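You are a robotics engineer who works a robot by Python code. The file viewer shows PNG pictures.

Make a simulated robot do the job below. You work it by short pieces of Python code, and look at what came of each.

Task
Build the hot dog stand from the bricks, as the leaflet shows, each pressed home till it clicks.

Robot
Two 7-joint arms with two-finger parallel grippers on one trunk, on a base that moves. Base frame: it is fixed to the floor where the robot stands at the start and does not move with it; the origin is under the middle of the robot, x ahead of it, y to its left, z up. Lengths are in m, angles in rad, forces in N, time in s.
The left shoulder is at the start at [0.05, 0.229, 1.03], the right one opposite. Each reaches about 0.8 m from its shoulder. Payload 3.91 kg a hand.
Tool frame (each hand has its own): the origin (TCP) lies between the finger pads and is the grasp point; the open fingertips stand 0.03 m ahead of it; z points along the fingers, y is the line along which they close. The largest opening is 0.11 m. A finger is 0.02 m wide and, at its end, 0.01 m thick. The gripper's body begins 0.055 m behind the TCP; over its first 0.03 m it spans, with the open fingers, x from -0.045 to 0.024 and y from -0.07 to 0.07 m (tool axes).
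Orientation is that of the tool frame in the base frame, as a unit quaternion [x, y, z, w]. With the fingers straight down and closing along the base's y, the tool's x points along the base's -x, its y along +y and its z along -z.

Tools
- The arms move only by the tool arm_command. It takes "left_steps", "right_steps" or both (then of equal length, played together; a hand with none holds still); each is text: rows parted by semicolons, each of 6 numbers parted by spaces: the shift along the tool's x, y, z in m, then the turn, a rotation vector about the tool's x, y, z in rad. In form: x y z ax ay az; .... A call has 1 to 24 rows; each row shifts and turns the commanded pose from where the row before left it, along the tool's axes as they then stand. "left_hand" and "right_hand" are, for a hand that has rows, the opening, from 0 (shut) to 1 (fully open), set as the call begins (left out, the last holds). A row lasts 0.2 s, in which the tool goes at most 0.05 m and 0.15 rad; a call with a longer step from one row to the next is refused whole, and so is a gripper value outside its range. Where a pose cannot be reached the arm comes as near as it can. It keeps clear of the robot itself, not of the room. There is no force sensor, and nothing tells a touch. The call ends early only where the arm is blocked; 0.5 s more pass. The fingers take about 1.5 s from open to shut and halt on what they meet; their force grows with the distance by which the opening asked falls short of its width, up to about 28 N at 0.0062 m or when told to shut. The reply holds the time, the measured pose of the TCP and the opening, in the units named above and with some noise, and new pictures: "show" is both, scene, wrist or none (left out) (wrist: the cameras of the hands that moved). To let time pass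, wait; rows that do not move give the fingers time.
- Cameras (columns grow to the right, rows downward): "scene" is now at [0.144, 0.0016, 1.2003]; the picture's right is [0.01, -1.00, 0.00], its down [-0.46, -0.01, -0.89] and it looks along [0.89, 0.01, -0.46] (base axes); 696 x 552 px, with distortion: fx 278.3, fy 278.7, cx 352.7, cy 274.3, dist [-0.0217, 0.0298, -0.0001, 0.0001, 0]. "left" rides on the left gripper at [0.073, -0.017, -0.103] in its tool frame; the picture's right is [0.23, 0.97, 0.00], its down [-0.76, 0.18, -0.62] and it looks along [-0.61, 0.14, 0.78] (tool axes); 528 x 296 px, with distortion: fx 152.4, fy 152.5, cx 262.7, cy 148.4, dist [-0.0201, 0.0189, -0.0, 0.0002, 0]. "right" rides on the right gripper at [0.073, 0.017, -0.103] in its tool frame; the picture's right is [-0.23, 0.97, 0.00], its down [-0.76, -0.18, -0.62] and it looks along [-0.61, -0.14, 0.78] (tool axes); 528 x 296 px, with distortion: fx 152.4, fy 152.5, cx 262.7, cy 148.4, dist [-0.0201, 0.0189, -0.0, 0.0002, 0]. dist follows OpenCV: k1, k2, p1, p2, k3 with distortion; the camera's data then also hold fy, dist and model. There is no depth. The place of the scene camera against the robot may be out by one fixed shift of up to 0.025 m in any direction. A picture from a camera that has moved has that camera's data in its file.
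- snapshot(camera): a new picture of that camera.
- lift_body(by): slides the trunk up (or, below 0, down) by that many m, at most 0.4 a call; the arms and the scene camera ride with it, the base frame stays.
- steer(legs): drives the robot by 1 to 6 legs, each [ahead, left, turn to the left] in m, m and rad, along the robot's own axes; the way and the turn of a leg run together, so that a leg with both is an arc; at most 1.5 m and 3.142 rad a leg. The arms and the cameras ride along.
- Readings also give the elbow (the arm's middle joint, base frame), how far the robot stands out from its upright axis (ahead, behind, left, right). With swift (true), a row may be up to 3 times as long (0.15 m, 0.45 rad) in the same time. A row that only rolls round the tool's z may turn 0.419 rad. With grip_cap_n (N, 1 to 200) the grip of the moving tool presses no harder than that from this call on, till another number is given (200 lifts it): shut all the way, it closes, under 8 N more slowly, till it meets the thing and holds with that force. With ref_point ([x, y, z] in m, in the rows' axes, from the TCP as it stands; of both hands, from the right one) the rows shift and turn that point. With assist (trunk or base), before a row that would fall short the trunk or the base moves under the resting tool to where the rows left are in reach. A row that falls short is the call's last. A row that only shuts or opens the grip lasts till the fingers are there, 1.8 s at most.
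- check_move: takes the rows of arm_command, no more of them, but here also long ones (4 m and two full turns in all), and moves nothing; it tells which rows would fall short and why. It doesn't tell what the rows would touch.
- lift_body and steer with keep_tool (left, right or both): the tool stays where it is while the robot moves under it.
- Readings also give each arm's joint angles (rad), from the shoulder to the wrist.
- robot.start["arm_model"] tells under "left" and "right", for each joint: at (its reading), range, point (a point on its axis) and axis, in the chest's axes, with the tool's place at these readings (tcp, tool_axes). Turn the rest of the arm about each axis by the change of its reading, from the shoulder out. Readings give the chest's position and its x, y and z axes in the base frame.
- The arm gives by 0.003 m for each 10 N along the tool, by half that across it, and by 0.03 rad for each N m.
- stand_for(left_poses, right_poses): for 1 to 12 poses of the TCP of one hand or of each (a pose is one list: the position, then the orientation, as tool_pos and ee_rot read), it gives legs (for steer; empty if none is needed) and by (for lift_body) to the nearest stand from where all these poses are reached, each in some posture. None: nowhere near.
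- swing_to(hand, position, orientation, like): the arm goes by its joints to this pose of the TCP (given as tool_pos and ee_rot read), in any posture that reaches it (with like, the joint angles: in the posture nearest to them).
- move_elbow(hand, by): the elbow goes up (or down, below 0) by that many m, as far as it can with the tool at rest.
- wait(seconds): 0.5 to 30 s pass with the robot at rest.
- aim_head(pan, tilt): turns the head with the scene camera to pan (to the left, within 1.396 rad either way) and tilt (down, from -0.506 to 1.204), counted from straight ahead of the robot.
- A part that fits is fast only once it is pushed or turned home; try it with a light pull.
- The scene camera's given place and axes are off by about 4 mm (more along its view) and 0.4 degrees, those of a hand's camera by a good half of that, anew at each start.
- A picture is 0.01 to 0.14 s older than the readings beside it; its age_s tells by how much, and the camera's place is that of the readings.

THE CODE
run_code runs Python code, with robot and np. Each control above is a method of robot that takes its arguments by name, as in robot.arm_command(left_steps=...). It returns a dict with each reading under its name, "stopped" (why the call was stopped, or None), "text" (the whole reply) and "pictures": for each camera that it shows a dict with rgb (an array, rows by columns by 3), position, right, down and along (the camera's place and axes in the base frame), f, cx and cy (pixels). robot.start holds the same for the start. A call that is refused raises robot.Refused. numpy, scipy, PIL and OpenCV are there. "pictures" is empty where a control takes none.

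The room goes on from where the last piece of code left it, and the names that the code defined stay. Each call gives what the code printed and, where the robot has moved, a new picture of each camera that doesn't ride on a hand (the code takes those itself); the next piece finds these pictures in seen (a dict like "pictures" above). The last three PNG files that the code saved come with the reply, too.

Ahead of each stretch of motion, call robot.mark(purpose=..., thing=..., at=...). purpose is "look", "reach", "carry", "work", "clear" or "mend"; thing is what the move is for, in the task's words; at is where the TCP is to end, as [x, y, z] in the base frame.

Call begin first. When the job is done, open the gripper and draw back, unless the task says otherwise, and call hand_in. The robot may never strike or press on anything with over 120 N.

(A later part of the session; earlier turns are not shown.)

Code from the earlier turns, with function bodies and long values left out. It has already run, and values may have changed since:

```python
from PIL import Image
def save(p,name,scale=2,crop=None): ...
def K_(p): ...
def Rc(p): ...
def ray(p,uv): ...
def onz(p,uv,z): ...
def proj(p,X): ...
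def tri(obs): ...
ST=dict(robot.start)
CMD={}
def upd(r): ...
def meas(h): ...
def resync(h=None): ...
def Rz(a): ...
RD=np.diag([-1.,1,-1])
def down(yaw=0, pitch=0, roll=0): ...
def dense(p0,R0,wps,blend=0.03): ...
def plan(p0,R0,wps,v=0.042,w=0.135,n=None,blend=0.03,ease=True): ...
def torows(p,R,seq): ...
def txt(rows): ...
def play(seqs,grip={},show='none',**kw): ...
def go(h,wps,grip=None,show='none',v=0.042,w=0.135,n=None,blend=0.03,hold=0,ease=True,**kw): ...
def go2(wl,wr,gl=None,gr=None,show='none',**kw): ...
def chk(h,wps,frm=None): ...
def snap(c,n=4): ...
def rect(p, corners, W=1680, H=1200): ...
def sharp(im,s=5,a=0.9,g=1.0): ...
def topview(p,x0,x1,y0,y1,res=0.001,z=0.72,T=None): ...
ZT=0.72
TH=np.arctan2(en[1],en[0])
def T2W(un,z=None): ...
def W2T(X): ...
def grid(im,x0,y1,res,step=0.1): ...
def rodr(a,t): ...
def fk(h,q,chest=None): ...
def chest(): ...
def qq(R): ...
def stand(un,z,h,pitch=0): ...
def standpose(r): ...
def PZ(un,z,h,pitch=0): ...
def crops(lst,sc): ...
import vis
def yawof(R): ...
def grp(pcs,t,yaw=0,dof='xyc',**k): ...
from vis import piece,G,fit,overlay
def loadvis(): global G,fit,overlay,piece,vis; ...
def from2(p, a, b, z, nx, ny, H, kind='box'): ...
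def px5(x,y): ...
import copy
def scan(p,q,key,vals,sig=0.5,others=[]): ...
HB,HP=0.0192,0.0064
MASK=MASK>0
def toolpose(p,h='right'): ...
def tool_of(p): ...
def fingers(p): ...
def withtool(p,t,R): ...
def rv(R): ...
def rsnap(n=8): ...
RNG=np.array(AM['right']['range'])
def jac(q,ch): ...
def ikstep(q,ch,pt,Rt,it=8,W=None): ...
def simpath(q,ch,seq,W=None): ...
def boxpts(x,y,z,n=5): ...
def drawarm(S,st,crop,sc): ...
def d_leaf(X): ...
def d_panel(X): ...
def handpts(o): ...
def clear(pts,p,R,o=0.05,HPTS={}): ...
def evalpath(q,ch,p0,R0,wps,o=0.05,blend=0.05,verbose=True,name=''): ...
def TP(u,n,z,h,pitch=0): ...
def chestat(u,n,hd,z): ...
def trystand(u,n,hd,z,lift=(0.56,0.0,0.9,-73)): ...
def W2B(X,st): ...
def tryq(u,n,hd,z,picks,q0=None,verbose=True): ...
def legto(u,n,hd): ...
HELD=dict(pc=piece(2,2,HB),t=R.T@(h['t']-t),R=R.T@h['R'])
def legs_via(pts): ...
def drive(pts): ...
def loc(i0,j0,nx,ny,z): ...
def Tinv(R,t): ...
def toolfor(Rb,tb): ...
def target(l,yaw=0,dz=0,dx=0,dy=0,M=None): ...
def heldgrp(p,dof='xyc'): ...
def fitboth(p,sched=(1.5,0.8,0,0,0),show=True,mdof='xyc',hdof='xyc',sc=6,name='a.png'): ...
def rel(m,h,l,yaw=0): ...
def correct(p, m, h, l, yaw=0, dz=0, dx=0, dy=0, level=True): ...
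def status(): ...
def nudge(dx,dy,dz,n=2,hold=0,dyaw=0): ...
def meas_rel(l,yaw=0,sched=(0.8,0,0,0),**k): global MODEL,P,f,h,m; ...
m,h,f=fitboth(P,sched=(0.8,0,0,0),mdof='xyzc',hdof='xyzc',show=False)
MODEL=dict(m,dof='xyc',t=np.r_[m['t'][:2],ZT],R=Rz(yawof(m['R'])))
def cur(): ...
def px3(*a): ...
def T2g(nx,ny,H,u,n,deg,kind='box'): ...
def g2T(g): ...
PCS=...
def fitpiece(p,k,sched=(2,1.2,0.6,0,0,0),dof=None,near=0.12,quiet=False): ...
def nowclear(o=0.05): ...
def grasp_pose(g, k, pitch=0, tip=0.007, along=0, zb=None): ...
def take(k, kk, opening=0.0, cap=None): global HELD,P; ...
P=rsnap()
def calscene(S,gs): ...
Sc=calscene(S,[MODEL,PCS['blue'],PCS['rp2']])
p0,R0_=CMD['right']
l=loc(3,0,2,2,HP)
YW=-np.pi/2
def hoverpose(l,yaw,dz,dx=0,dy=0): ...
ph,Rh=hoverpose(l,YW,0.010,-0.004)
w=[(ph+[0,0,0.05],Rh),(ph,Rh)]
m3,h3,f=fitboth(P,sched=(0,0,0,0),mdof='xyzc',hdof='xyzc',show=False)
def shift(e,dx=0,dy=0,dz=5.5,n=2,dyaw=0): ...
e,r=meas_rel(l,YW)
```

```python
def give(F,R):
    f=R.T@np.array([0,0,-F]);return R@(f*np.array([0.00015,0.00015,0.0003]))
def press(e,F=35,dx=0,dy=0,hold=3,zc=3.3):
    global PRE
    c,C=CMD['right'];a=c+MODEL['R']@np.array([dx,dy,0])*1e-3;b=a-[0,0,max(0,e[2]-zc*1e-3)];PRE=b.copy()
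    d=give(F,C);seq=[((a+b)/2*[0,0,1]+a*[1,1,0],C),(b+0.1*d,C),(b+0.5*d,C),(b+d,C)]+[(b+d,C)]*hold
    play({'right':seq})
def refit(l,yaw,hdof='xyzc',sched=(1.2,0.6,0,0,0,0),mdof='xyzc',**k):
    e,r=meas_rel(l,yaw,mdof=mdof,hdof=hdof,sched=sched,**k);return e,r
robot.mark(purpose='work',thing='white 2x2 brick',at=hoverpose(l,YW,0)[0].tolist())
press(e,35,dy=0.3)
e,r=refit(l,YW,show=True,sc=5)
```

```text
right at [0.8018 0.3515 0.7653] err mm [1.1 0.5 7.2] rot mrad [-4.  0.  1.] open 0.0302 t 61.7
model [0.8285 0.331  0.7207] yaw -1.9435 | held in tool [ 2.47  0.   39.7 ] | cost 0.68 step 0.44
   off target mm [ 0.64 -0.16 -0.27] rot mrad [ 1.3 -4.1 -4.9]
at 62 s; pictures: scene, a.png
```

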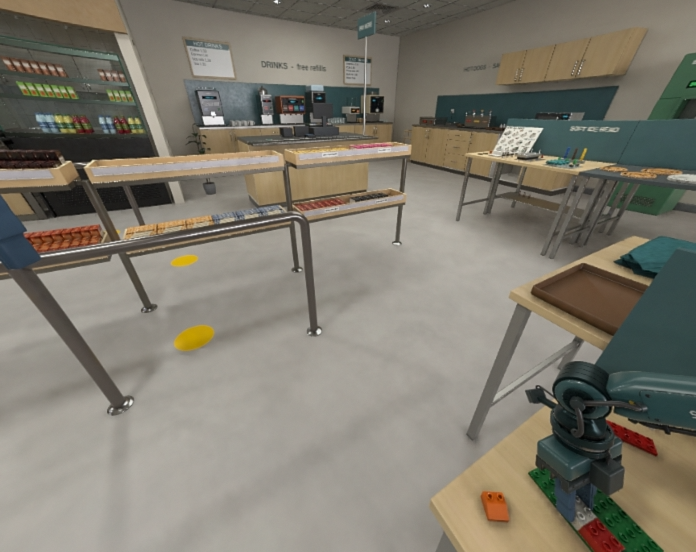

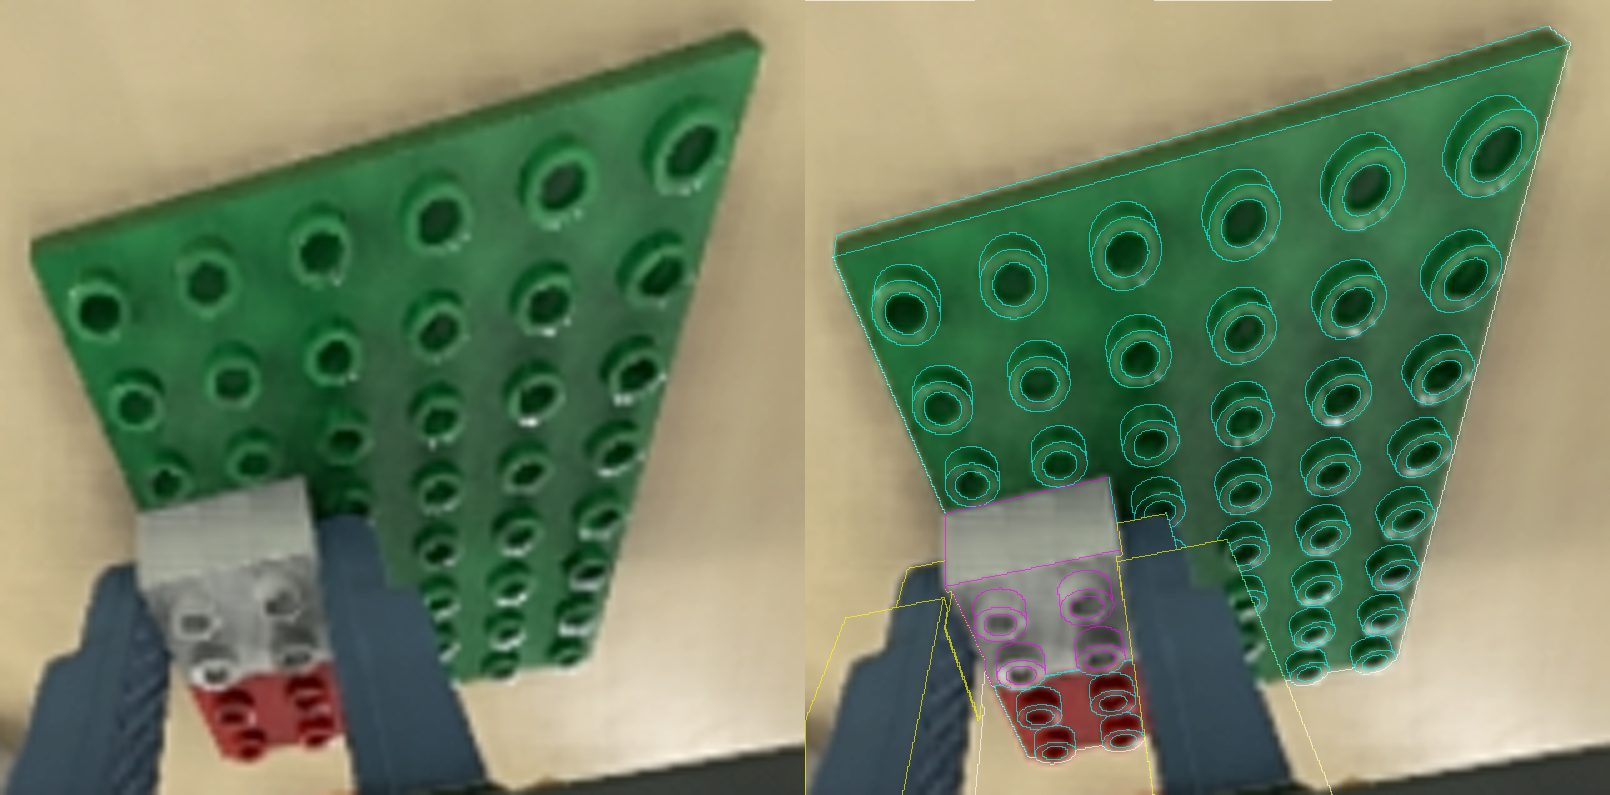

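```python
def pull(l,yaw,up=0.003,**k):
    global SEAT
    t,R=meas('right');c,C=CMD['right'];SEAT=np.r_[PRE[:2],t[2]]
    play({'right':[((c+SEAT)/2,C),(SEAT,C),(SEAT+[0,0,up],C)]})
    HELD['t']=tool_of(P)[1].T@(h['t']-tool_of(P)[0])
    z0=MODEL['t'][2];MODEL['t'][2]=ZT+up*0.6
    return refit(l,yaw,sched=(2,1.2,0.6,0,0,0,0),**k)
def commit(l,yaw,name=None):
    pc=dict(HELD['pc'],t=np.array(l),R=Rz(yaw),name=HELD['name']);MODEL['pcs'].append(pc)
def setdown(opening,dz=-0.0003):
    c,C=CMD['right'];zl=m['t'][2]-ZT
    play({'right':[(np.r_[c[:2],SEAT[2]+dz],C)]})
    play({'right':[CMD['right']]},{'right':opening})
e,r=pull(l,YW)
```

```text
right at [0.8015 0.3515 0.7668] err mm [ 0.2 -0.9 -1.5] rot mrad [-2. -0.  1.] open 0.0302 t 62.6
model [0.8282 0.3311 0.7222] yaw -1.9433 | held in tool [ 2.41 -0.05 39.67] | cost 0.69 step 0.44
   off target mm [ 0.65 -0.24 -0.23] rot mrad [ 0.8 -1.4 -6.2]
at 63 s; pictures: scene
```

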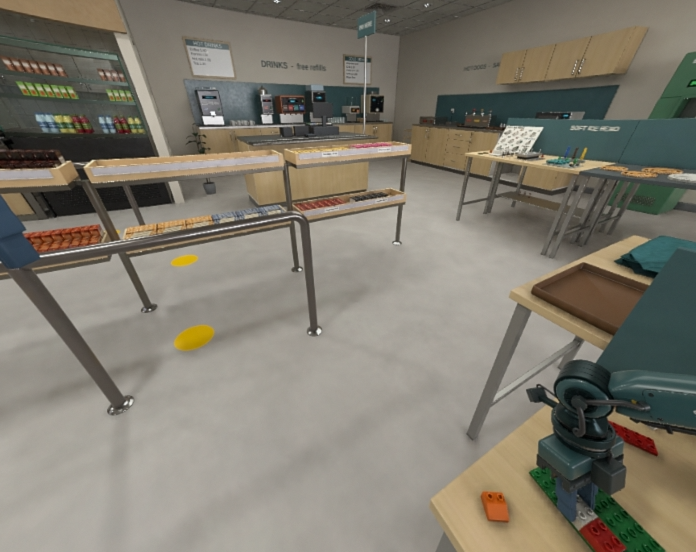

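```python
def fingers(p):
    t,R=tool_of(p);o=p['st']['right_opening'];pcs=[]
    for s in(1,-1):
        pcs.append(dict(kind='raw',hx=0.0102,hy=0.0052,H=0.04,t=np.array([0,s*(o/2+0.005),-0.01]),R=np.eye(3)))
        pcs.append(dict(kind='raw',hx=0.0115,hy=0.008,H=0.053,t=np.array([0,s*(o/2+0.008),-0.055]),R=np.eye(3)))
    return dict(pcs=pcs,t=t,R=R,dof='',occ=True)
def fpts(o):
    Pp=[]
    for s in(1,-1):
        for (x,y,z) in[((-0.01,0.01),(o/2,o/2+0.01),(-0.005,0.03)),((-0.011,0.011),(o/2,o/2+0.015),(-0.06,-0.005))]:
            Pp.append(np.stack(np.meshgrid(np.linspace(*x,9),s*np.linspace(*y,4),np.linspace(*z,15)),-1).reshape(-1,3))
    return np.vstack(Pp+[handpts(o)])
def d_pieces(p,R,o,skip=(),model=True):
    X=fpts(o)@R.T+p;out={}
    items=[(k,g['pcs'][0],g) for k,g in PCS.items()]+([('M:'+pc['name'],pc,MODEL) for pc in MODEL['pcs']] if model else [])
    for k,pc,g in items:
        if k in skip: continue
        Rw=g['R']@pc['R'];tw=g['R']@pc['t']+g['t'];Y=(X-tw)@Rw;hx,hy,H=vis.pdims(pc)
        def bx(hx,hy,H):
            if pc['kind']=='round': return np.hypot(np.maximum(np.hypot(Y[:,0],Y[:,1])-hx,0),np.maximum(np.maximum(Y[:,2]-H,-Y[:,2]),0)).min()
            return np.linalg.norm(np.maximum(np.c_[np.abs(Y[:,0])-hx,np.abs(Y[:,1])-hy,np.maximum(Y[:,2]-H,-Y[:,2])],0),axis=1).min()
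        d=min(bx(hx,hy,H),bx(hx-0.003,hy-0.003,H+0.0045))
        if d<0.02: out[k]=round(float(d*1e3),1)
    return out
g=PCS['redB']
for pt in(15,18,22):
    pg,Rg=grasp_pose(g,1,pt);print(pt,d_pieces(pg,Rg,0.042),d_pieces(pg-Rg[:,2]*0.015,Rg,0.042),d_panel(handpts(0.042)@Rg.T+pg).min())
pg,Rg=grasp_pose(g,1,20);hv=pg-Rg[:,2]*0.06
p0,R0_=CMD['right']
w=[(p0+[0,0,0.05],R0_),(T2W([0.08,0.38],0.84),down(TH-np.radians(20),np.radians(20))),(hv,Rg)]
q,_=evalpath(*cur(),w);evalpath(q,chest(),hv,Rg,[(pg,Rg)]);chk('right',w+[(pg,Rg)])
robot.mark(purpose='clear',thing='white 2x2 brick',at=(p0+[0,0,0.05]).tolist())
setdown(0.044);commit(l,YW)
robot.mark(purpose='reach',thing='red 2x2 brick',at=pg.tolist())
p0,R0_=CMD['right'];w[0]=(p0+[0,0,0.05],R0_)
go('right',w,blend=0.04);status();nowclear()
P=rsnap()
for k in['redB','win2','rp1']: fitpiece(P,k)
Image.fromarray(overlay(P,[PCS['redB'],PCS['win2']],sc=6,pad=14)).save('a.png')
```

```text
15 {'redB': 5.1, 'win2': 10.5} {'redB': 5.6, 'win2': 13.8} 0.0006134609382921763
18 {'redB': 5.1, 'win2': 9.2} {'redB': 5.5, 'win2': 12.0} 0.0052450915160000555
22 {'redB': 5.1, 'win2': 7.6} {'redB': 5.4, 'win2': 9.6} 0.011522208401223089
 err 0 0 clr(armL,armP,handL,handP) [ 98.  64. 253.  28.] lim j3 0.37 q [ 1.56  1.03 -2.11  1.   -1.56  0.86 -2.26] dq 0.14
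 err 0 0 clr(armL,armP,handL,handP) [104.  44. 312.   8.] lim j3 0.46 q [ 1.33  0.86 -2.04  0.66 -1.37  0.77 -2.47] dq 0.10
every row is in reach
right at [0.8009 0.3527 0.7653] err mm [-0.4  0.3  0.3] rot mrad [-2. -0.  1.] open 0.0302 t 63.1
right at [0.8008 0.3526 0.7654] err mm [-0.5  0.2  0.4] rot mrad [ 3. -7.  2.] open 0.0445 t 63.7
right at [1.1079 0.3375 0.8158] err mm [ 0.9 -0.6  0.8] rot mrad [ 0.  3. -1.] open 0.0445 t 68.1
t 68.1 err [ 0.9 -0.6  0.8] [ 0.  3. -1.] q [1.508, 1.031, -2.037, 0.993, -1.592, 0.876, -2.265] chest [0.3186, 0.3231, 1.1392]
clear now (armL,armP,handL,handP) [101.  63. 311.  27.]
redB [0.0534 0.5117] 17.3 z 0.7200 cost 0.79 step 0.05
win2 [0.1141 0.4864] 76.8 z 0.7200 cost 0.84 step 0.91
rp1 [0.0995 0.4093] 26.3 z 0.7200 cost 0.61 step 9.73
at 68 s; pictures: scene, a.png
```

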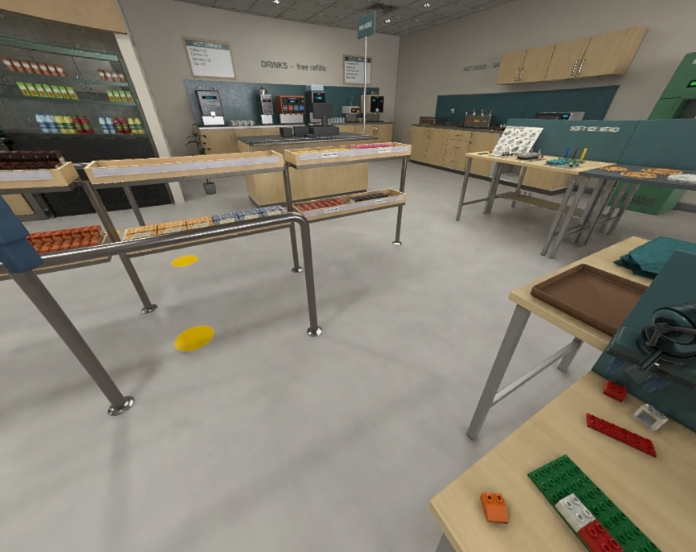

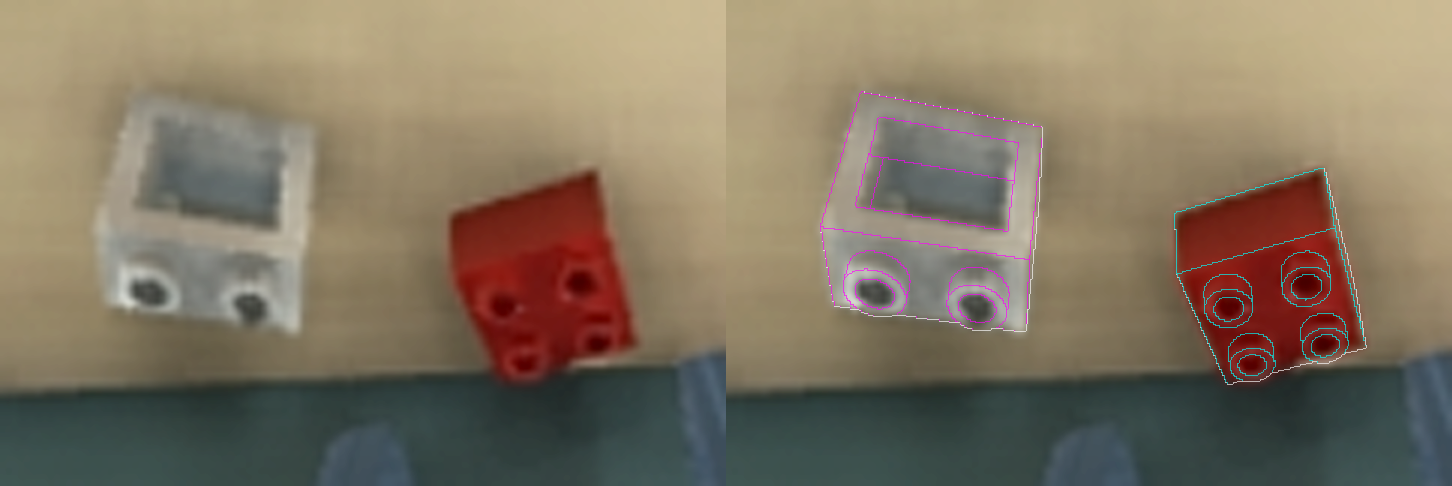

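```python
def approach(k,kk,pitch,tip=0.007,along=0,back=0.022,minclr=0.003):
    g=PCS[k];pg,Rg=grasp_pose(g,kk,pitch,tip,along);o=ST['right_opening']
    w=[(pg-Rg[:,2]*back,Rg),(pg,Rg)];_,inf=evalpath(*cur(),w,blend=0.01)
    dd={}
    for s in plan(*CMD['right'],w,v=0.005,blend=0.012):
        for n,v in d_pieces(*s,o).items(): dd[n]=min(dd.get(n,99),v)
    print('finger room',dd)
    assert inf['C'].min()>minclr and inf['e']<0.001 and min(dd.values())>1.5
    go('right',w,v=0.02,blend=0.012)
    P=rsnap();fitpiece(P,k,sched=(1.2,0.6,0,0,0));t,R=tool_of(P);print('in tool',np.round(R.T@(g['t']-t)*1e3,1));return P
robot.mark(purpose='reach',thing='red 2x2 brick',at=grasp_pose(PCS['redB'],1,20)[0].tolist())
approach('redB',1,20);take('redB',1)
assert 0.028<ST['right_opening']<0.033
l=loc(1,0,2,2,HP);ph,Rh=hoverpose(l,YW,0.010,-0.0035)
p0,R0_=CMD['right']
w=[(p0-R0_[:,2]*0.06,R0_),(T2W([0.07,0.36],0.84),down(TH-np.radians(30),np.radians(20))),(ph+[0,0,0.045],Rh),(ph,Rh)]
_,inf=evalpath(*cur(),w);assert inf['C'].min()>0.003 and inf['e']<0.001
robot.mark(purpose='carry',thing='red 2x2 brick',at=hoverpose(l,YW,0)[0].tolist())
go('right',w,blend=0.04);status()
e,r=refit(l,YW,sched=(2,1.2,0.6,0,0,0,0),show=True,sc=5)
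```

```text
err 0 0 clr(armL,armP,handL,handP) [ 99.  47. 311.  11.] lim j7 0.49 q [ 1.31  0.89 -1.97  0.69 -1.42  0.76 -2.51] dq 0.11
finger room {'win2': 7.2, 'redB': 6.3}
right at [1.1231 0.3368 0.7595] err mm [-0.8 -2.1  0.9] rot mrad [ 7. -3. -3.] open 0.0445 t 69.3
redB [0.054  0.5124] 17.8 z 0.7200 cost 0.82 step 0.18
in tool [ 4.1  1.  40.6]
right at [1.1231 0.3367 0.7596] err mm [-0.8 -2.2  1. ] rot mrad [ 7. -3. -3.] open 0.0305 t 70.1
redB [0.0552 0.5129] 17.7 z 0.7200 cost 0.72 step 0.13
yaw vs hand mrad 12.0
in tool [ 4.   -0.17 40.72]
 err 0 0 clr(armL,armP,handL,handP) [ 95.  50. 284.  14.] lim j3 0.46 q [ 1.47  0.95 -2.05  1.68 -1.56  1.36  0.37] dq 0.12
right at [0.8159 0.384  0.7756] err mm [ 0.9 -1.4 -0.4] rot mrad [ 3.  0. -2.] open 0.0305 t 74.4
t 74.4 err [ 0.9 -1.4 -0.4] [ 3.  0. -2.] q [1.464, 0.946, -2.04, 1.674, -1.569, 1.354, 0.37] chest [0.3182, 0.3235, 1.1418]
model [0.8287 0.3308 0.7195] yaw -1.9438 | held in tool [ 4.77 -0.09 40.28] | cost 0.81 step 0.02
   off target mm [-3.61  0.83 10.21] rot mrad [-1.6  3.1  3.5]
at 74 s; pictures: scene, a.png
```

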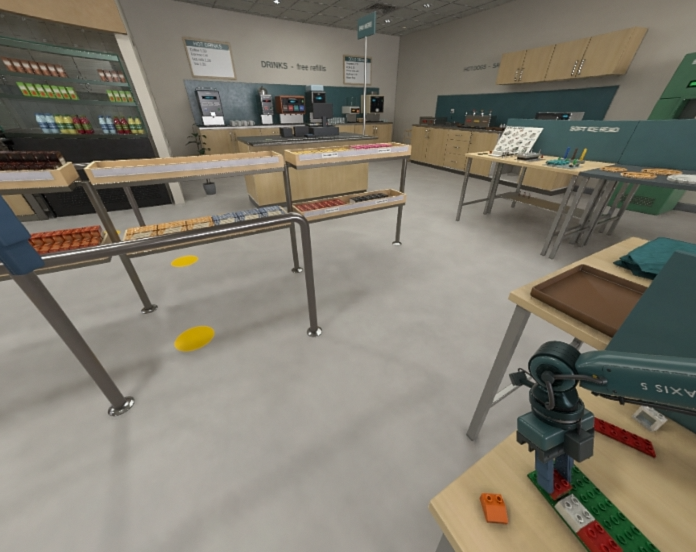

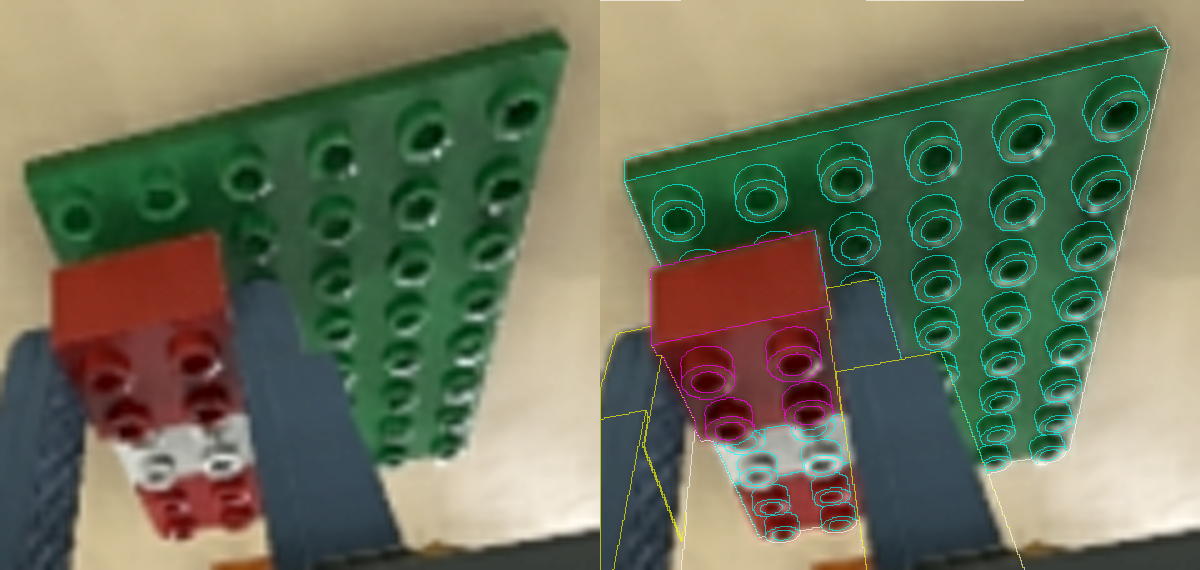

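```python
def keepheld():
    t,R=tool_of(P);HELD['t']=R.T@(h['t']-t)
keepheld();shift(e,0.3,0,5.8)
e,r=refit(l,YW,hdof='xyc')
if max(abs(e[0]-0.0004),abs(e[1]))<0.0009:
    robot.mark(purpose='work',thing='red 2x2 brick',at=hoverpose(l,YW,0)[0].tolist())
    press(e,35,dy=-e[1]*500);e,r=refit(l,YW)
    if abs(e[2])<0.0012: e,r=pull(l,YW,0.004,show=True,sc=5)
```

```text
right at [0.8126 0.3815 0.7721] err mm [-0.2 -0.6  0.5] rot mrad [ 0. -2.  0.] open 0.0305 t 75.0
model [0.8277 0.3312 0.7202] yaw -1.9443 | held in tool [ 4.72 -0.15 40.3 ] | cost 0.79 step 0.1
   off target mm [ 0.05 -0.19  6.03] rot mrad [1.3 1.  1.2]
right at [0.8142 0.3799 0.7657] err mm [ 1.9 -0.5  6.7] rot mrad [ 0. -1.  1.] open 0.0305 t 76.5
model [0.8296 0.3301 0.7203] yaw -1.9396 | held in tool [ 4.74 -0.18 40.33] | cost 0.82 step 0.1
   off target mm [ 0.57 -0.22 -0.48] rot mrad [ 1.2  0.7 -5.1]
right at [0.813  0.3805 0.7705] err mm [ 0.1 -1.5  0.8] rot mrad [ 4.  1. -0.] open 0.0305 t 77.4
model [0.8284 0.3312 0.7251] yaw -1.9408 | held in tool [ 4.78 -0.18 40.27] | cost 0.84 step 0.79
   off target mm [ 0.84 -0.18 -0.46] rot mrad [-1.9  3.3 -8.5]
at 77 s; pictures: scene, a.png
```

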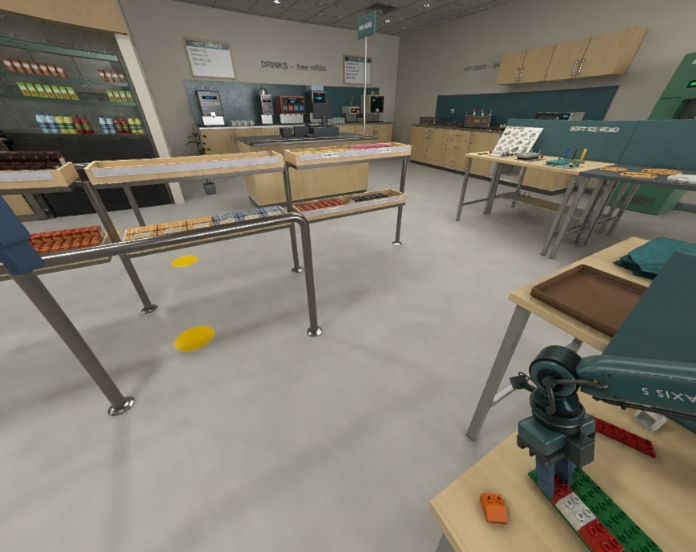

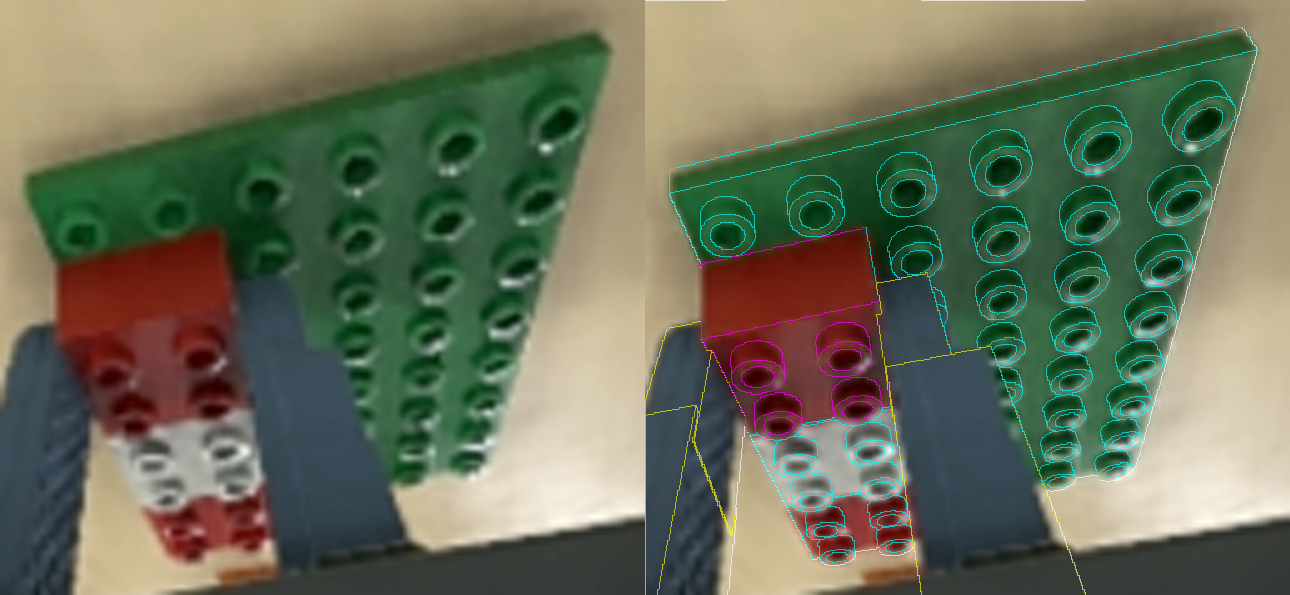

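```python
Pk=P;mk,hk=copy.deepcopy(m),copy.deepcopy(h)
for gp_ in(0.0001,0.0002,0.0003,0.0004):
    G['gap']=gp_;a,b=copy.deepcopy(mk),copy.deepcopy(hk);f=fit(Pk,[a,b,fingers(Pk)],MASK,sched=(0,0,0,0));print(gp_,round(f['cost'],3),round(a['t'][2],4),end='');rel(a,b,l,YW)
G['gap']=0.0002
def reach(k,kk,pitch=0,via=(),tip=0.007,along=0,back=0.06,lift=0.05,grip=0.05,minclr=0.004,dry=False,blend=0.05):
    g=PCS[k];pg,Rg=grasp_pose(g,kk,pitch,tip,along);hv=pg-Rg[:,2]*back;p0,R0_=CMD['right']
    w=([(p0+[0,0,lift],R0_)] if lift else [])+list(via)+[(hv,Rg)]
    q,i1=evalpath(*cur(),w,blend=blend,name='to '+k);_,i2=evalpath(q,chest(),hv,Rg,[(pg,Rg)],name='down');print('h',np.degrees(yawof(Rg@RD)-TH),d_pieces(pg,Rg,grip))
    if dry: return
    assert min(i1['C'].min(),i2['C'].min())>minclr and max(i1['e'],i2['e'])<0.001
    robot.mark(purpose='reach',thing=NAME[k],at=pg.tolist())
    go('right',w,blend=blend);status();nowclear()
    global P
    P=rsnap();fitpiece(P,k);Image.fromarray(overlay(P,[g],sc=5,pad=10)).save('a.png')
NAME=dict(whiteA='white 2x6 brick',whiteB='white 2x6 brick',blue='blue 2x6 brick',yp1='yellow 2x6 plate',yp2='yellow 2x6 plate',yp3='yellow 2x6 plate',rround='red round brick',yround='yellow round brick',win1='window',win2='window',rp1='red 2x6 plate',rp2='red 2x6 plate',o26='orange 2x6 brick',brown='brown 2x8 plate',slope1='orange slope',slope2='orange slope',o22='orange 2x2 brick',redB='red 2x2 brick')
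def release(l,yaw,opening=0.05):
    robot.mark(purpose='clear',thing=NAME[HELD['name']],at=(SEAT+[0,0,0.05]).tolist())
    setdown(opening);commit(l,yaw)
release(l,YW,0.05)
reach('whiteB',2)
```

```text
0.0001 0.831 0.725   off target mm [ 0.68 -0.21 -0.43] rot mrad [-1.9  3.3 -7. ]
0.0002 0.825 0.7251   off target mm [ 0.52 -0.18 -0.31] rot mrad [-1.9  3.3 -6.8]
0.0003 0.822 0.7252   off target mm [ 0.39 -0.15 -0.21] rot mrad [-1.9  3.3 -5.8]
0.0004 0.822 0.7253   off target mm [ 0.19 -0.11 -0.05] rot mrad [-1.9  3.3 -4.1]
right at [0.8121 0.3805 0.7648] err mm [-0.8 -1.5 -0.6] rot mrad [-1.  0.  1.] open 0.0305 t 77.9
right at [0.8121 0.3805 0.7649] err mm [-0.8 -1.5 -0.5] rot mrad [-1.  0.  1.] open 0.0505 t 78.7
to whiteB err 0 0 clr(armL,armP,handL,handP) [ 58.  86. 142.  35.] lim j3 0.53 q [ 1.56  1.55 -2.    1.43 -1.51  1.14  0.66] dq 0.04
down err 0 0 clr(armL,armP,handL,handP) [ 44.  86. 138.  35.] lim j3 0.47 q [ 1.44  1.44 -2.1   1.32 -1.4   0.93  0.62] dq 0.05
h -165.4904499649209 {'whiteB': 9.2}
right at [0.9886 0.1768 0.8162] err mm [-0.9 -2.  -0.8] rot mrad [ 4.  4. -2.] open 0.0505 t 81.7
t 81.7 err [-0.9 -2.  -0.8] [ 4.  4. -2.] q [1.464, 1.552, -1.909, 1.421, -1.496, 1.131, 0.651] chest [0.3188, 0.3229, 1.1407]
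clear now (armL,armP,handL,handP) [ 57.  84. 140.  35.]
whiteB [0.2409 0.4054] 104.3 z 0.7200 cost 1.21 step 0.1
at 82 s; pictures: scene, a.png
```

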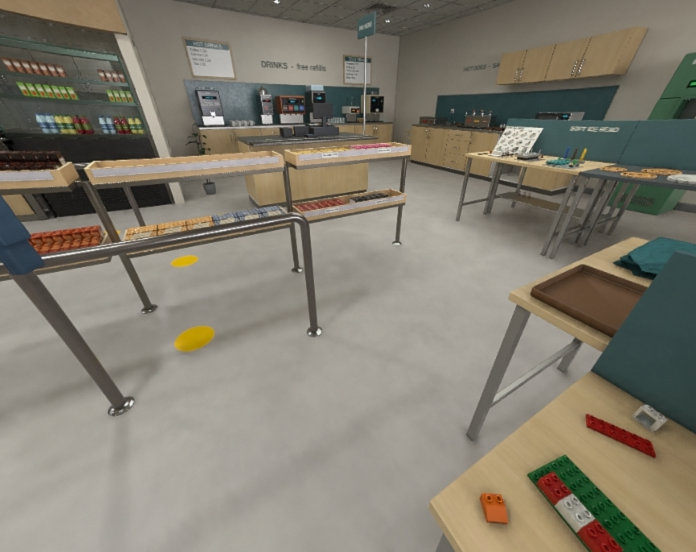

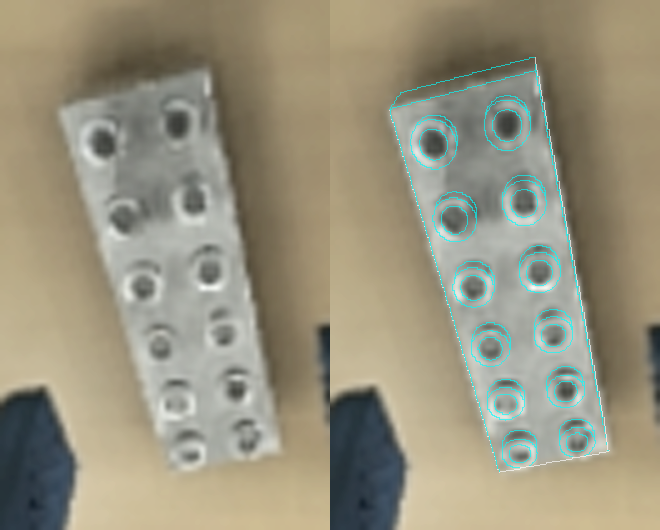

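```python
G['gap']=0.00035
def carry(l,yaw,via=(),dz=0.010,dx=0,dy=0,lift=0.05,up=0.04,minclr=0.004,blend=0.04,sc=4,dry=False):
    ph,Rh=hoverpose(l,yaw,dz,dx,dy);p0,R0_=CMD['right']
    w=([(p0-R0_[:,2]*lift,R0_)] if lift else [])+list(via)+[(ph+[0,0,up],Rh),(ph,Rh)]
    _,inf=evalpath(*cur(),w,blend=blend,name='carry');print('h',np.degrees(yawof(Rh@RD)-TH),'room at seat',d_pieces(*hoverpose(l,yaw,0),0.032))
    if dry: return
    assert inf['C'].min()>minclr and inf['e']<0.001
    robot.mark(purpose='carry',thing=NAME[HELD['name']],at=hoverpose(l,yaw,0)[0].tolist())
    go('right',w,blend=blend);status()
    e,r=refit(l,yaw,sched=(2,1.2,0.6,0,0,0,0),show=True,sc=sc);return e,r
approach('whiteB',2,0);take('whiteB',2)
assert 0.028<ST['right_opening']<0.033
l=loc(1,4,6,2,HP);YW=np.pi
e,r=carry(l,YW)
```

```text
err 0 0 clr(armL,armP,handL,handP) [ 41.  86. 137.  35.] lim j3 0.57 q [ 1.35  1.45 -1.99  1.32 -1.42  0.94  0.63] dq 0.05
finger room {'whiteB': 9.6}
right at [0.9902 0.177  0.7564] err mm [ 0.8 -1.6 -0.6] rot mrad [4. 4. 4.] open 0.0505 t 83.1
whiteB [0.2411 0.4069] 104.6 z 0.7200 cost 1.33 step 0.18
in tool [ 0.8 -0.9 36.4]
right at [0.9901 0.1772 0.7564] err mm [ 0.7 -1.4 -0.6] rot mrad [ 0.  0. -4.] open 0.0305 t 83.8
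whiteB [0.2421 0.4071] 104.3 z 0.7200 cost 1.30 step 0.01
yaw vs hand mrad 3.9
in tool [ 0.72  0.13 36.4 ]
carry err 0 0 clr(armL,armP,handL,handP) [ 43.  86. 138.  35.] lim j4 0.60 q [ 1.38  1.36 -1.95  1.86 -1.8   1.05  0.22] dq 0.06
h -99.11898046423043 room at seat {'M:base': 1.9}
right at [0.8582 0.3169 0.7728] err mm [ 0.4 -2.1  0. ] rot mrad [-1. -3. -5.] open 0.0305 t 86.8
t 86.8 err [ 0.4 -2.1  0. ] [-1. -3. -5.] q [1.367, 1.358, -1.943, 1.861, -1.801, 1.038, 0.218] chest [0.3184, 0.3231, 1.1428]
model [0.8287 0.3309 0.7213] yaw -1.9391 | held in tool [ 1.46  0.12 34.78] | cost 0.97 step 0.17
   off target mm [ 0.9   0.8  10.37] rot mrad [ 2.8  0.5 -4.6]
at 87 s; pictures: scene, a.png
```

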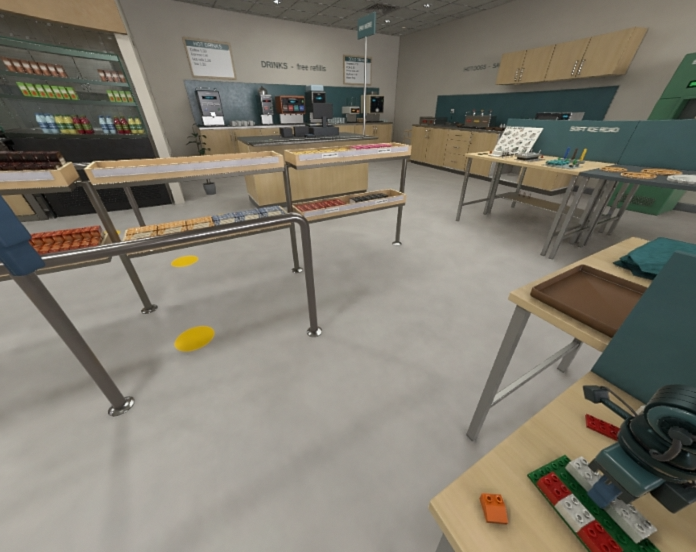

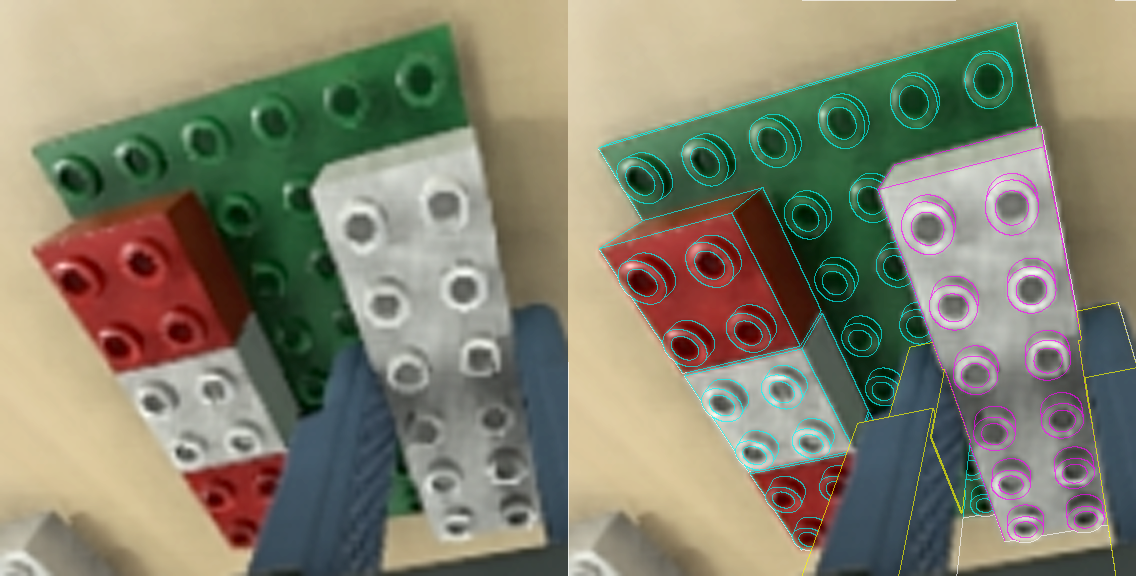

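```python
def seat(l,yaw,F=35,tol=0.0008,dz=5.8,yawtol=0.009,maxit=2,dopull=True,hd='xyzc',dx=0,sc=4):
    global e,r
    keepheld();L=max(HELD['pc']['nx'],HELD['pc']['ny'])
    for it in range(maxit):
        dy_=-r[2] if (L>2 and abs(r[2])>yawtol) else 0
        shift(e,dx,0,dz if it==0 else dz-0.6,dyaw=dy_);e,r=refit(l,yaw,hdof=hd)
        ok=max(abs(e[0]-dx*1e-3),abs(e[1]))<tol and (L<=2 or abs(r[2])<0.016)
        if ok: break
    if not ok: print('NOT ALIGNED');return False
    robot.mark(purpose='work',thing=NAME[HELD['name']],at=hoverpose(l,yaw,0)[0].tolist())
    press(e,F,dx=-(e[0]*1e3-dx)*0.5,dy=-e[1]*500);e,r=refit(l,yaw,hdof=hd,show=True,sc=sc)
    if abs(e[2])>0.0013: print('NOT DOWN');return False
    if dopull:
        e,r=pull(l,yaw,0.004,hdof=hd,show=True,sc=sc);ok=abs(e[2])<0.0013 and m['t'][2]>ZT+0.0018;print('HOLDS' if ok else 'CHECK');return ok
seat(l,YW,38)
```

```text
right at [0.8583 0.3185 0.7683] err mm [ 0.9 -1.6  0.1] rot mrad [-1. -3. -5.] open 0.0305 t 87.4
model [0.8284 0.331  0.7214] yaw -1.9388 | held in tool [ 1.45  0.12 34.8 ] | cost 0.97 step 0.14
   off target mm [-0.6   0.63  5.71] rot mrad [ 2.8  0.5 -5.2]
right at [0.8579 0.3202 0.7654] err mm [ 0.9  0.3 11. ] rot mrad [ 0. -7. -7.] open 0.0305 t 88.9
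model [0.829  0.333  0.7213] yaw -1.9442 | held in tool [ 1.45  0.11 34.79] | cost 0.99 step 0.17
   off target mm [-0.19 -0.05  2.88] rot mrad [ 6.7  2.7 -2.3]
NOT DOWN
at 89 s; pictures: scene, a.png
```

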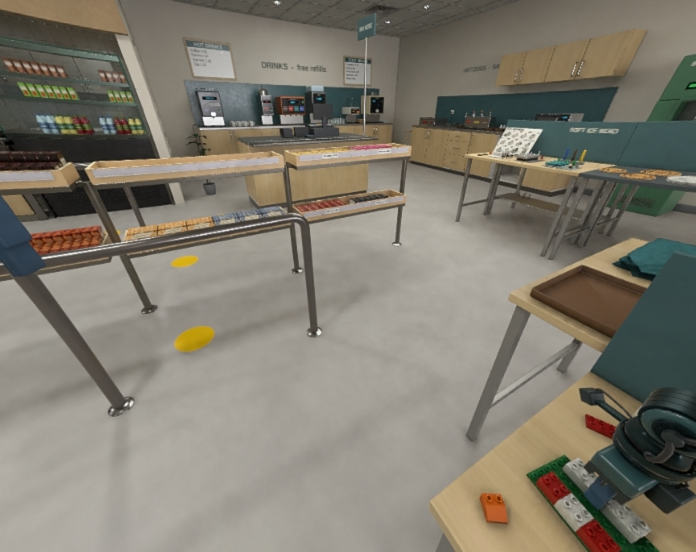

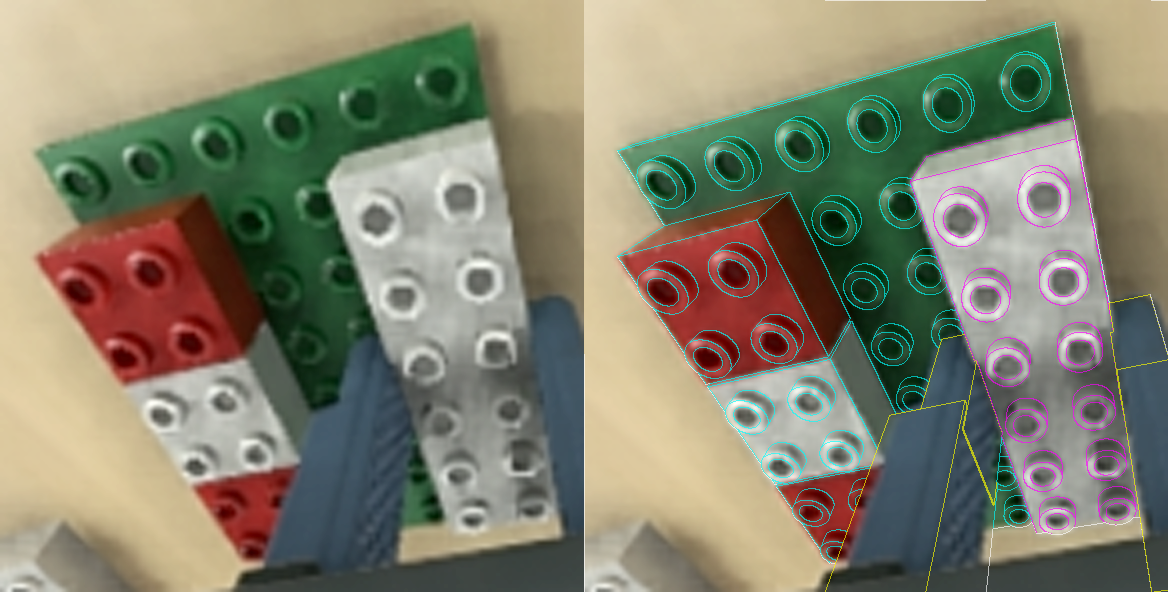

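```python
def more(dF,hold=3):
    c,C=CMD['right'];d=give(dF,C);play({'right':[(c+d/2,C),(c+d,C)]+[(c+d,C)]*hold})
more(15);e,r=refit(l,YW)
```

```text
right at [0.8576 0.3195 0.7621] err mm [ 0.6 -0.4 12.2] rot mrad [ 3. -8. -7.] open 0.0305 t 90.0
model [0.8285 0.3322 0.7216] yaw -1.9450 | held in tool [ 1.32  0.04 33.98] | cost 1.00 step 0.06
   off target mm [-0.34 -0.01  0.17] rot mrad [ 6.2  5.5 -2.9]
at 90 s; pictures: scene
```

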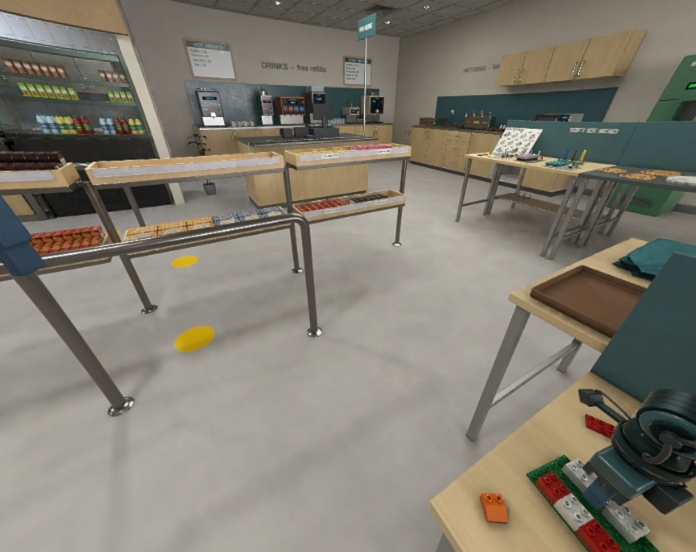

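```python
e,r=pull(l,YW,0.004);ok=abs(e[2])<0.0013 and m['t'][2]>ZT+0.0025;print(ok)
if ok:
    release(l,YW,0.05)
    reach('yp1',0,tip=0.0006,dry=True)
    reach('yp1',0,tip=0.0006)
```

```text
right at [0.8576 0.319  0.7654] err mm [ 0.6 -0.9 -0.7] rot mrad [ 2. -3. -5.] open 0.0305 t 91.1
model [0.8284 0.3316 0.725 ] yaw -1.9433 | held in tool [ 1.34  0.08 33.89] | cost 1.02 step 0.09
   off target mm [-0.35 -0.02  0.08] rot mrad [ 2.3  3.3 -2.5]
True
right at [0.8581 0.3201 0.7612] err mm [ 1.1  0.2 -0.6] rot mrad [ 2. -3. -5.] open 0.0305 t 91.6
right at [0.858  0.3202 0.7615] err mm [ 1.   0.3 -0.3] rot mrad [ 2. -3. -5.] open 0.0505 t 92.4
to yp1 err 0 0 clr(armL,armP,handL,handP) [ 23. 233.  22. 228.] lim j4 0.44 q [ 1.34  1.98 -1.93  2.07 -1.78  1.02 -1.11] dq 0.12
down err 0 0 clr(armL,armP,handL,handP) [ -1. 233.  22. 229.] lim j3 0.45 q [ 1.31  1.84 -2.11  1.95 -1.85  0.82 -1.03] dq 0.05
h -48.97731672275553 {'yp1': 9.3}
to yp1 err 0 0 clr(armL,armP,handL,handP) [ 23. 233.  22. 228.] lim j4 0.44 q [ 1.34  1.98 -1.93  2.07 -1.78  1.02 -1.11] dq 0.12
down err 0 0 clr(armL,armP,handL,handP) [ -1. 233.  22. 229.] lim j3 0.45 q [ 1.31  1.84 -2.11  1.95 -1.85  0.82 -1.03] dq 0.05
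h -48.97731672275553 {'yp1': 9.3}
Traceback (most recent call last):
  File "code62", line 6, in <module>
    reach('yp1',0,tip=0.0006)
    ~~~~~^^^^^^^^^^^^^^^^^^^^
  File "code58", line 11, in reach
    assert min(i1['C'].min(),i2['C'].min())>minclr and max(i1['e'],i2['e'])<0.001
           ^^^^^^^^^^^^^^^^^^^^^^^^^^^^^^^^^^^^^^^^^^^^^^^^^^^^^^^^^^^^^^^^^^^^^^
AssertionError
at 92 s; pictures: scene
```

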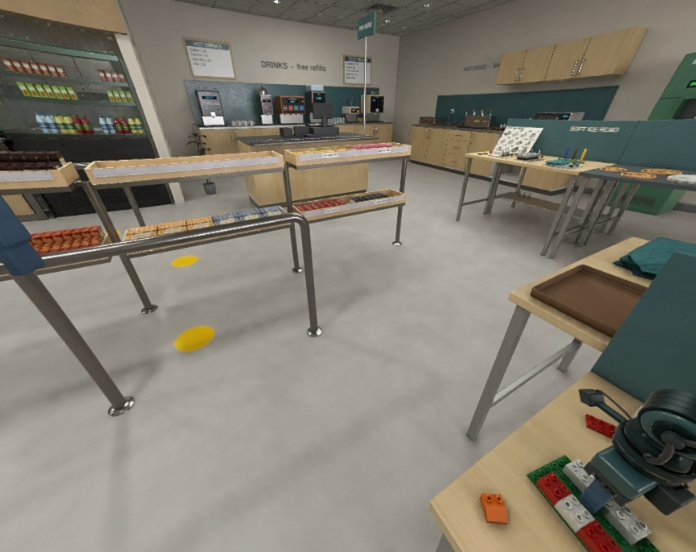

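```python
def elbow(q,ch,by,mg=0.05):
    q=np.array(q,float);p,R,J,pts=jac(q,ch);z0=pts[3][2]
    for i in range(200):
        _,_,J,pts=jac(q,ch);nv=np.linalg.svd(J)[2][-1];dz=fk('right',q+nv*1e-3,ch)[2][3][2]-pts[3][2]
        if abs(dz)<3e-6 or abs(pts[3][2]-z0)>=abs(by): break
        qn=ikstep(q+0.02*nv*np.sign(dz*by),ch,p,R)[0];mm=np.minimum(qn-RNG[:,0],RNG[:,1]-qn);m0=np.minimum(q-RNG[:,0],RNG[:,1]-q)
        if ((mm<mg)&(mm<m0)).any(): break
        q=qn
    return q
GR=dict(yp1=(0,0,0.0006,0),yp2=(0,8,0.0006,-0.012),yp3=(0,0,0.0006,0),brown=(0,0,0.0006,0),o26=(2,0,0.007,0),blue=(0,0,0.007,0),whiteA=(0,0,0.007,0),slope2=(0,0,0.007,0))
PCS['rround']['R']=Rz(TH-np.radians(90));PCS['yround']['R']=Rz(TH-np.radians(15))
GR.update(rround=(0,0,0.007,0),yround=(0,20,0.007,0))
def static(u,n,hd,z,keys):
    ch=chestat(u,n,hd,z);s=''
    for k in keys:
        if k=='plate': pg,Rg=TP(0.125,0.245,0.776,-99)
        elif k=='plate20': pg,Rg=TP(0.13,0.20,0.785,-99,20)
        else: pg,Rg=grasp_pose(PCS[k],*GR[k])
        best=None
        for q7 in(-2,0.5):
            q,e,a,pts=ikstep([1.5,0.9,-2.2,1.2,-1.5,0.8,q7],ch,pg,Rg,it=60)
            if best is None or e+a<best[1]: best=(q,e+a)
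        q=best[0]
        if best[1]>0.002: s+=' %s:--'%k;continue
        q=elbow(q,ch,0.3,0.12);pts=fk('right',q,ch)[2];s+=' %s:%d/%d'%(k,clear(pts,pg,Rg)[0]*1e3,np.linalg.norm(pts[5]-pts[1])*1e3)
    print((u,n,hd,z),s)
ks=['plate','plate20','yp1','yp2','brown','rround','yround','o26','yp3']
for st in[(0.41,-0.252,37,1.14),(0.44,-0.252,37,1.14),(0.47,-0.272,55,1.14),(0.50,-0.272,60,1.14),(0.54,-0.255,75,1.14),(0.54,-0.255,75,1.20),(0.56,-0.252,37,1.14)]: static(*st,ks)
for k in GR: pg,Rg=grasp_pose(PCS[k],*GR[k]);Hh=handpts(0.045)@Rg.T+pg;print(k,round(np.degrees(yawof(Rg@RD)-TH)),np.round([d_leaf(Hh).min()*1e3,d_panel(Hh).min()*1e3]),d_pieces(pg,Rg,0.045))
```

```text
(0.41, -0.252, 37, 1.14)  plate:104/569 plate20:130/599 yp1:-9/457 yp2:34/582 brown:13/498 rround:1/499 yround:23/581 o26:15/554 yp3:--
(0.44, -0.252, 37, 1.14)  plate:102/592 plate20:-- yp1:-9/473 yp2:36/582 brown:17/497 rround:5/493 yround:28/573 o26:19/544 yp3:9/588
(0.47, -0.272, 55, 1.14)  plate:101/556 plate20:122/588 yp1:-13/442 yp2:47/565 brown:37/481 rround:39/483 yround:35/565 o26:51/539 yp3:--
(0.5, -0.272, 60, 1.14)  plate:97/561 plate20:119/594 yp1:-14/443 yp2:52/558 brown:42/474 rround:41/474 yround:59/555 o26:57/529 yp3:-2/577
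(0.54, -0.255, 75, 1.14)  plate:96/531 plate20:113/565 yp1:-19/413 yp2:89/533 brown:49/450 rround:46/455 yround:74/536 o26:65/513 yp3:54/565
(0.54, -0.255, 75, 1.2)  plate:121/553 plate20:137/587 yp1:-5/445 yp2:87/559 brown:51/479 rround:48/484 yround:-- o26:71/539 yp3:52/588
(0.56, -0.252, 37, 1.14)  plate:-- plate20:-- yp1:-9/551 yp2:26/595 brown:27/514 rround:23/485 yround:41/561 o26:34/521 yp3:38/549
yp1 -49 [ 22. 229.] {'yp1': 6.8}
yp2 -58 [131.   1.] {'yp2': 6.8}
yp3 -22 [64. 72.] {'yp3': 6.8}
brown -90 [ 30. 104.] {'brown': 6.8}
o26 174 [87. 39.] {'o26': 6.8}
blue -81 [  9. 118.] {'blue': 6.8}
whiteA -95 [165. 412.] {'whiteA': 6.8}
slope2 -85 [111.   7.] {'slope2': 6.8}
rround -90 [ 29. 116.] {'rround': 14.9}
yround -15 [102.   3.] {'yround': 14.9, 'spare': 17.1}
at 92 s; pictures: none, as the robot has not moved
```

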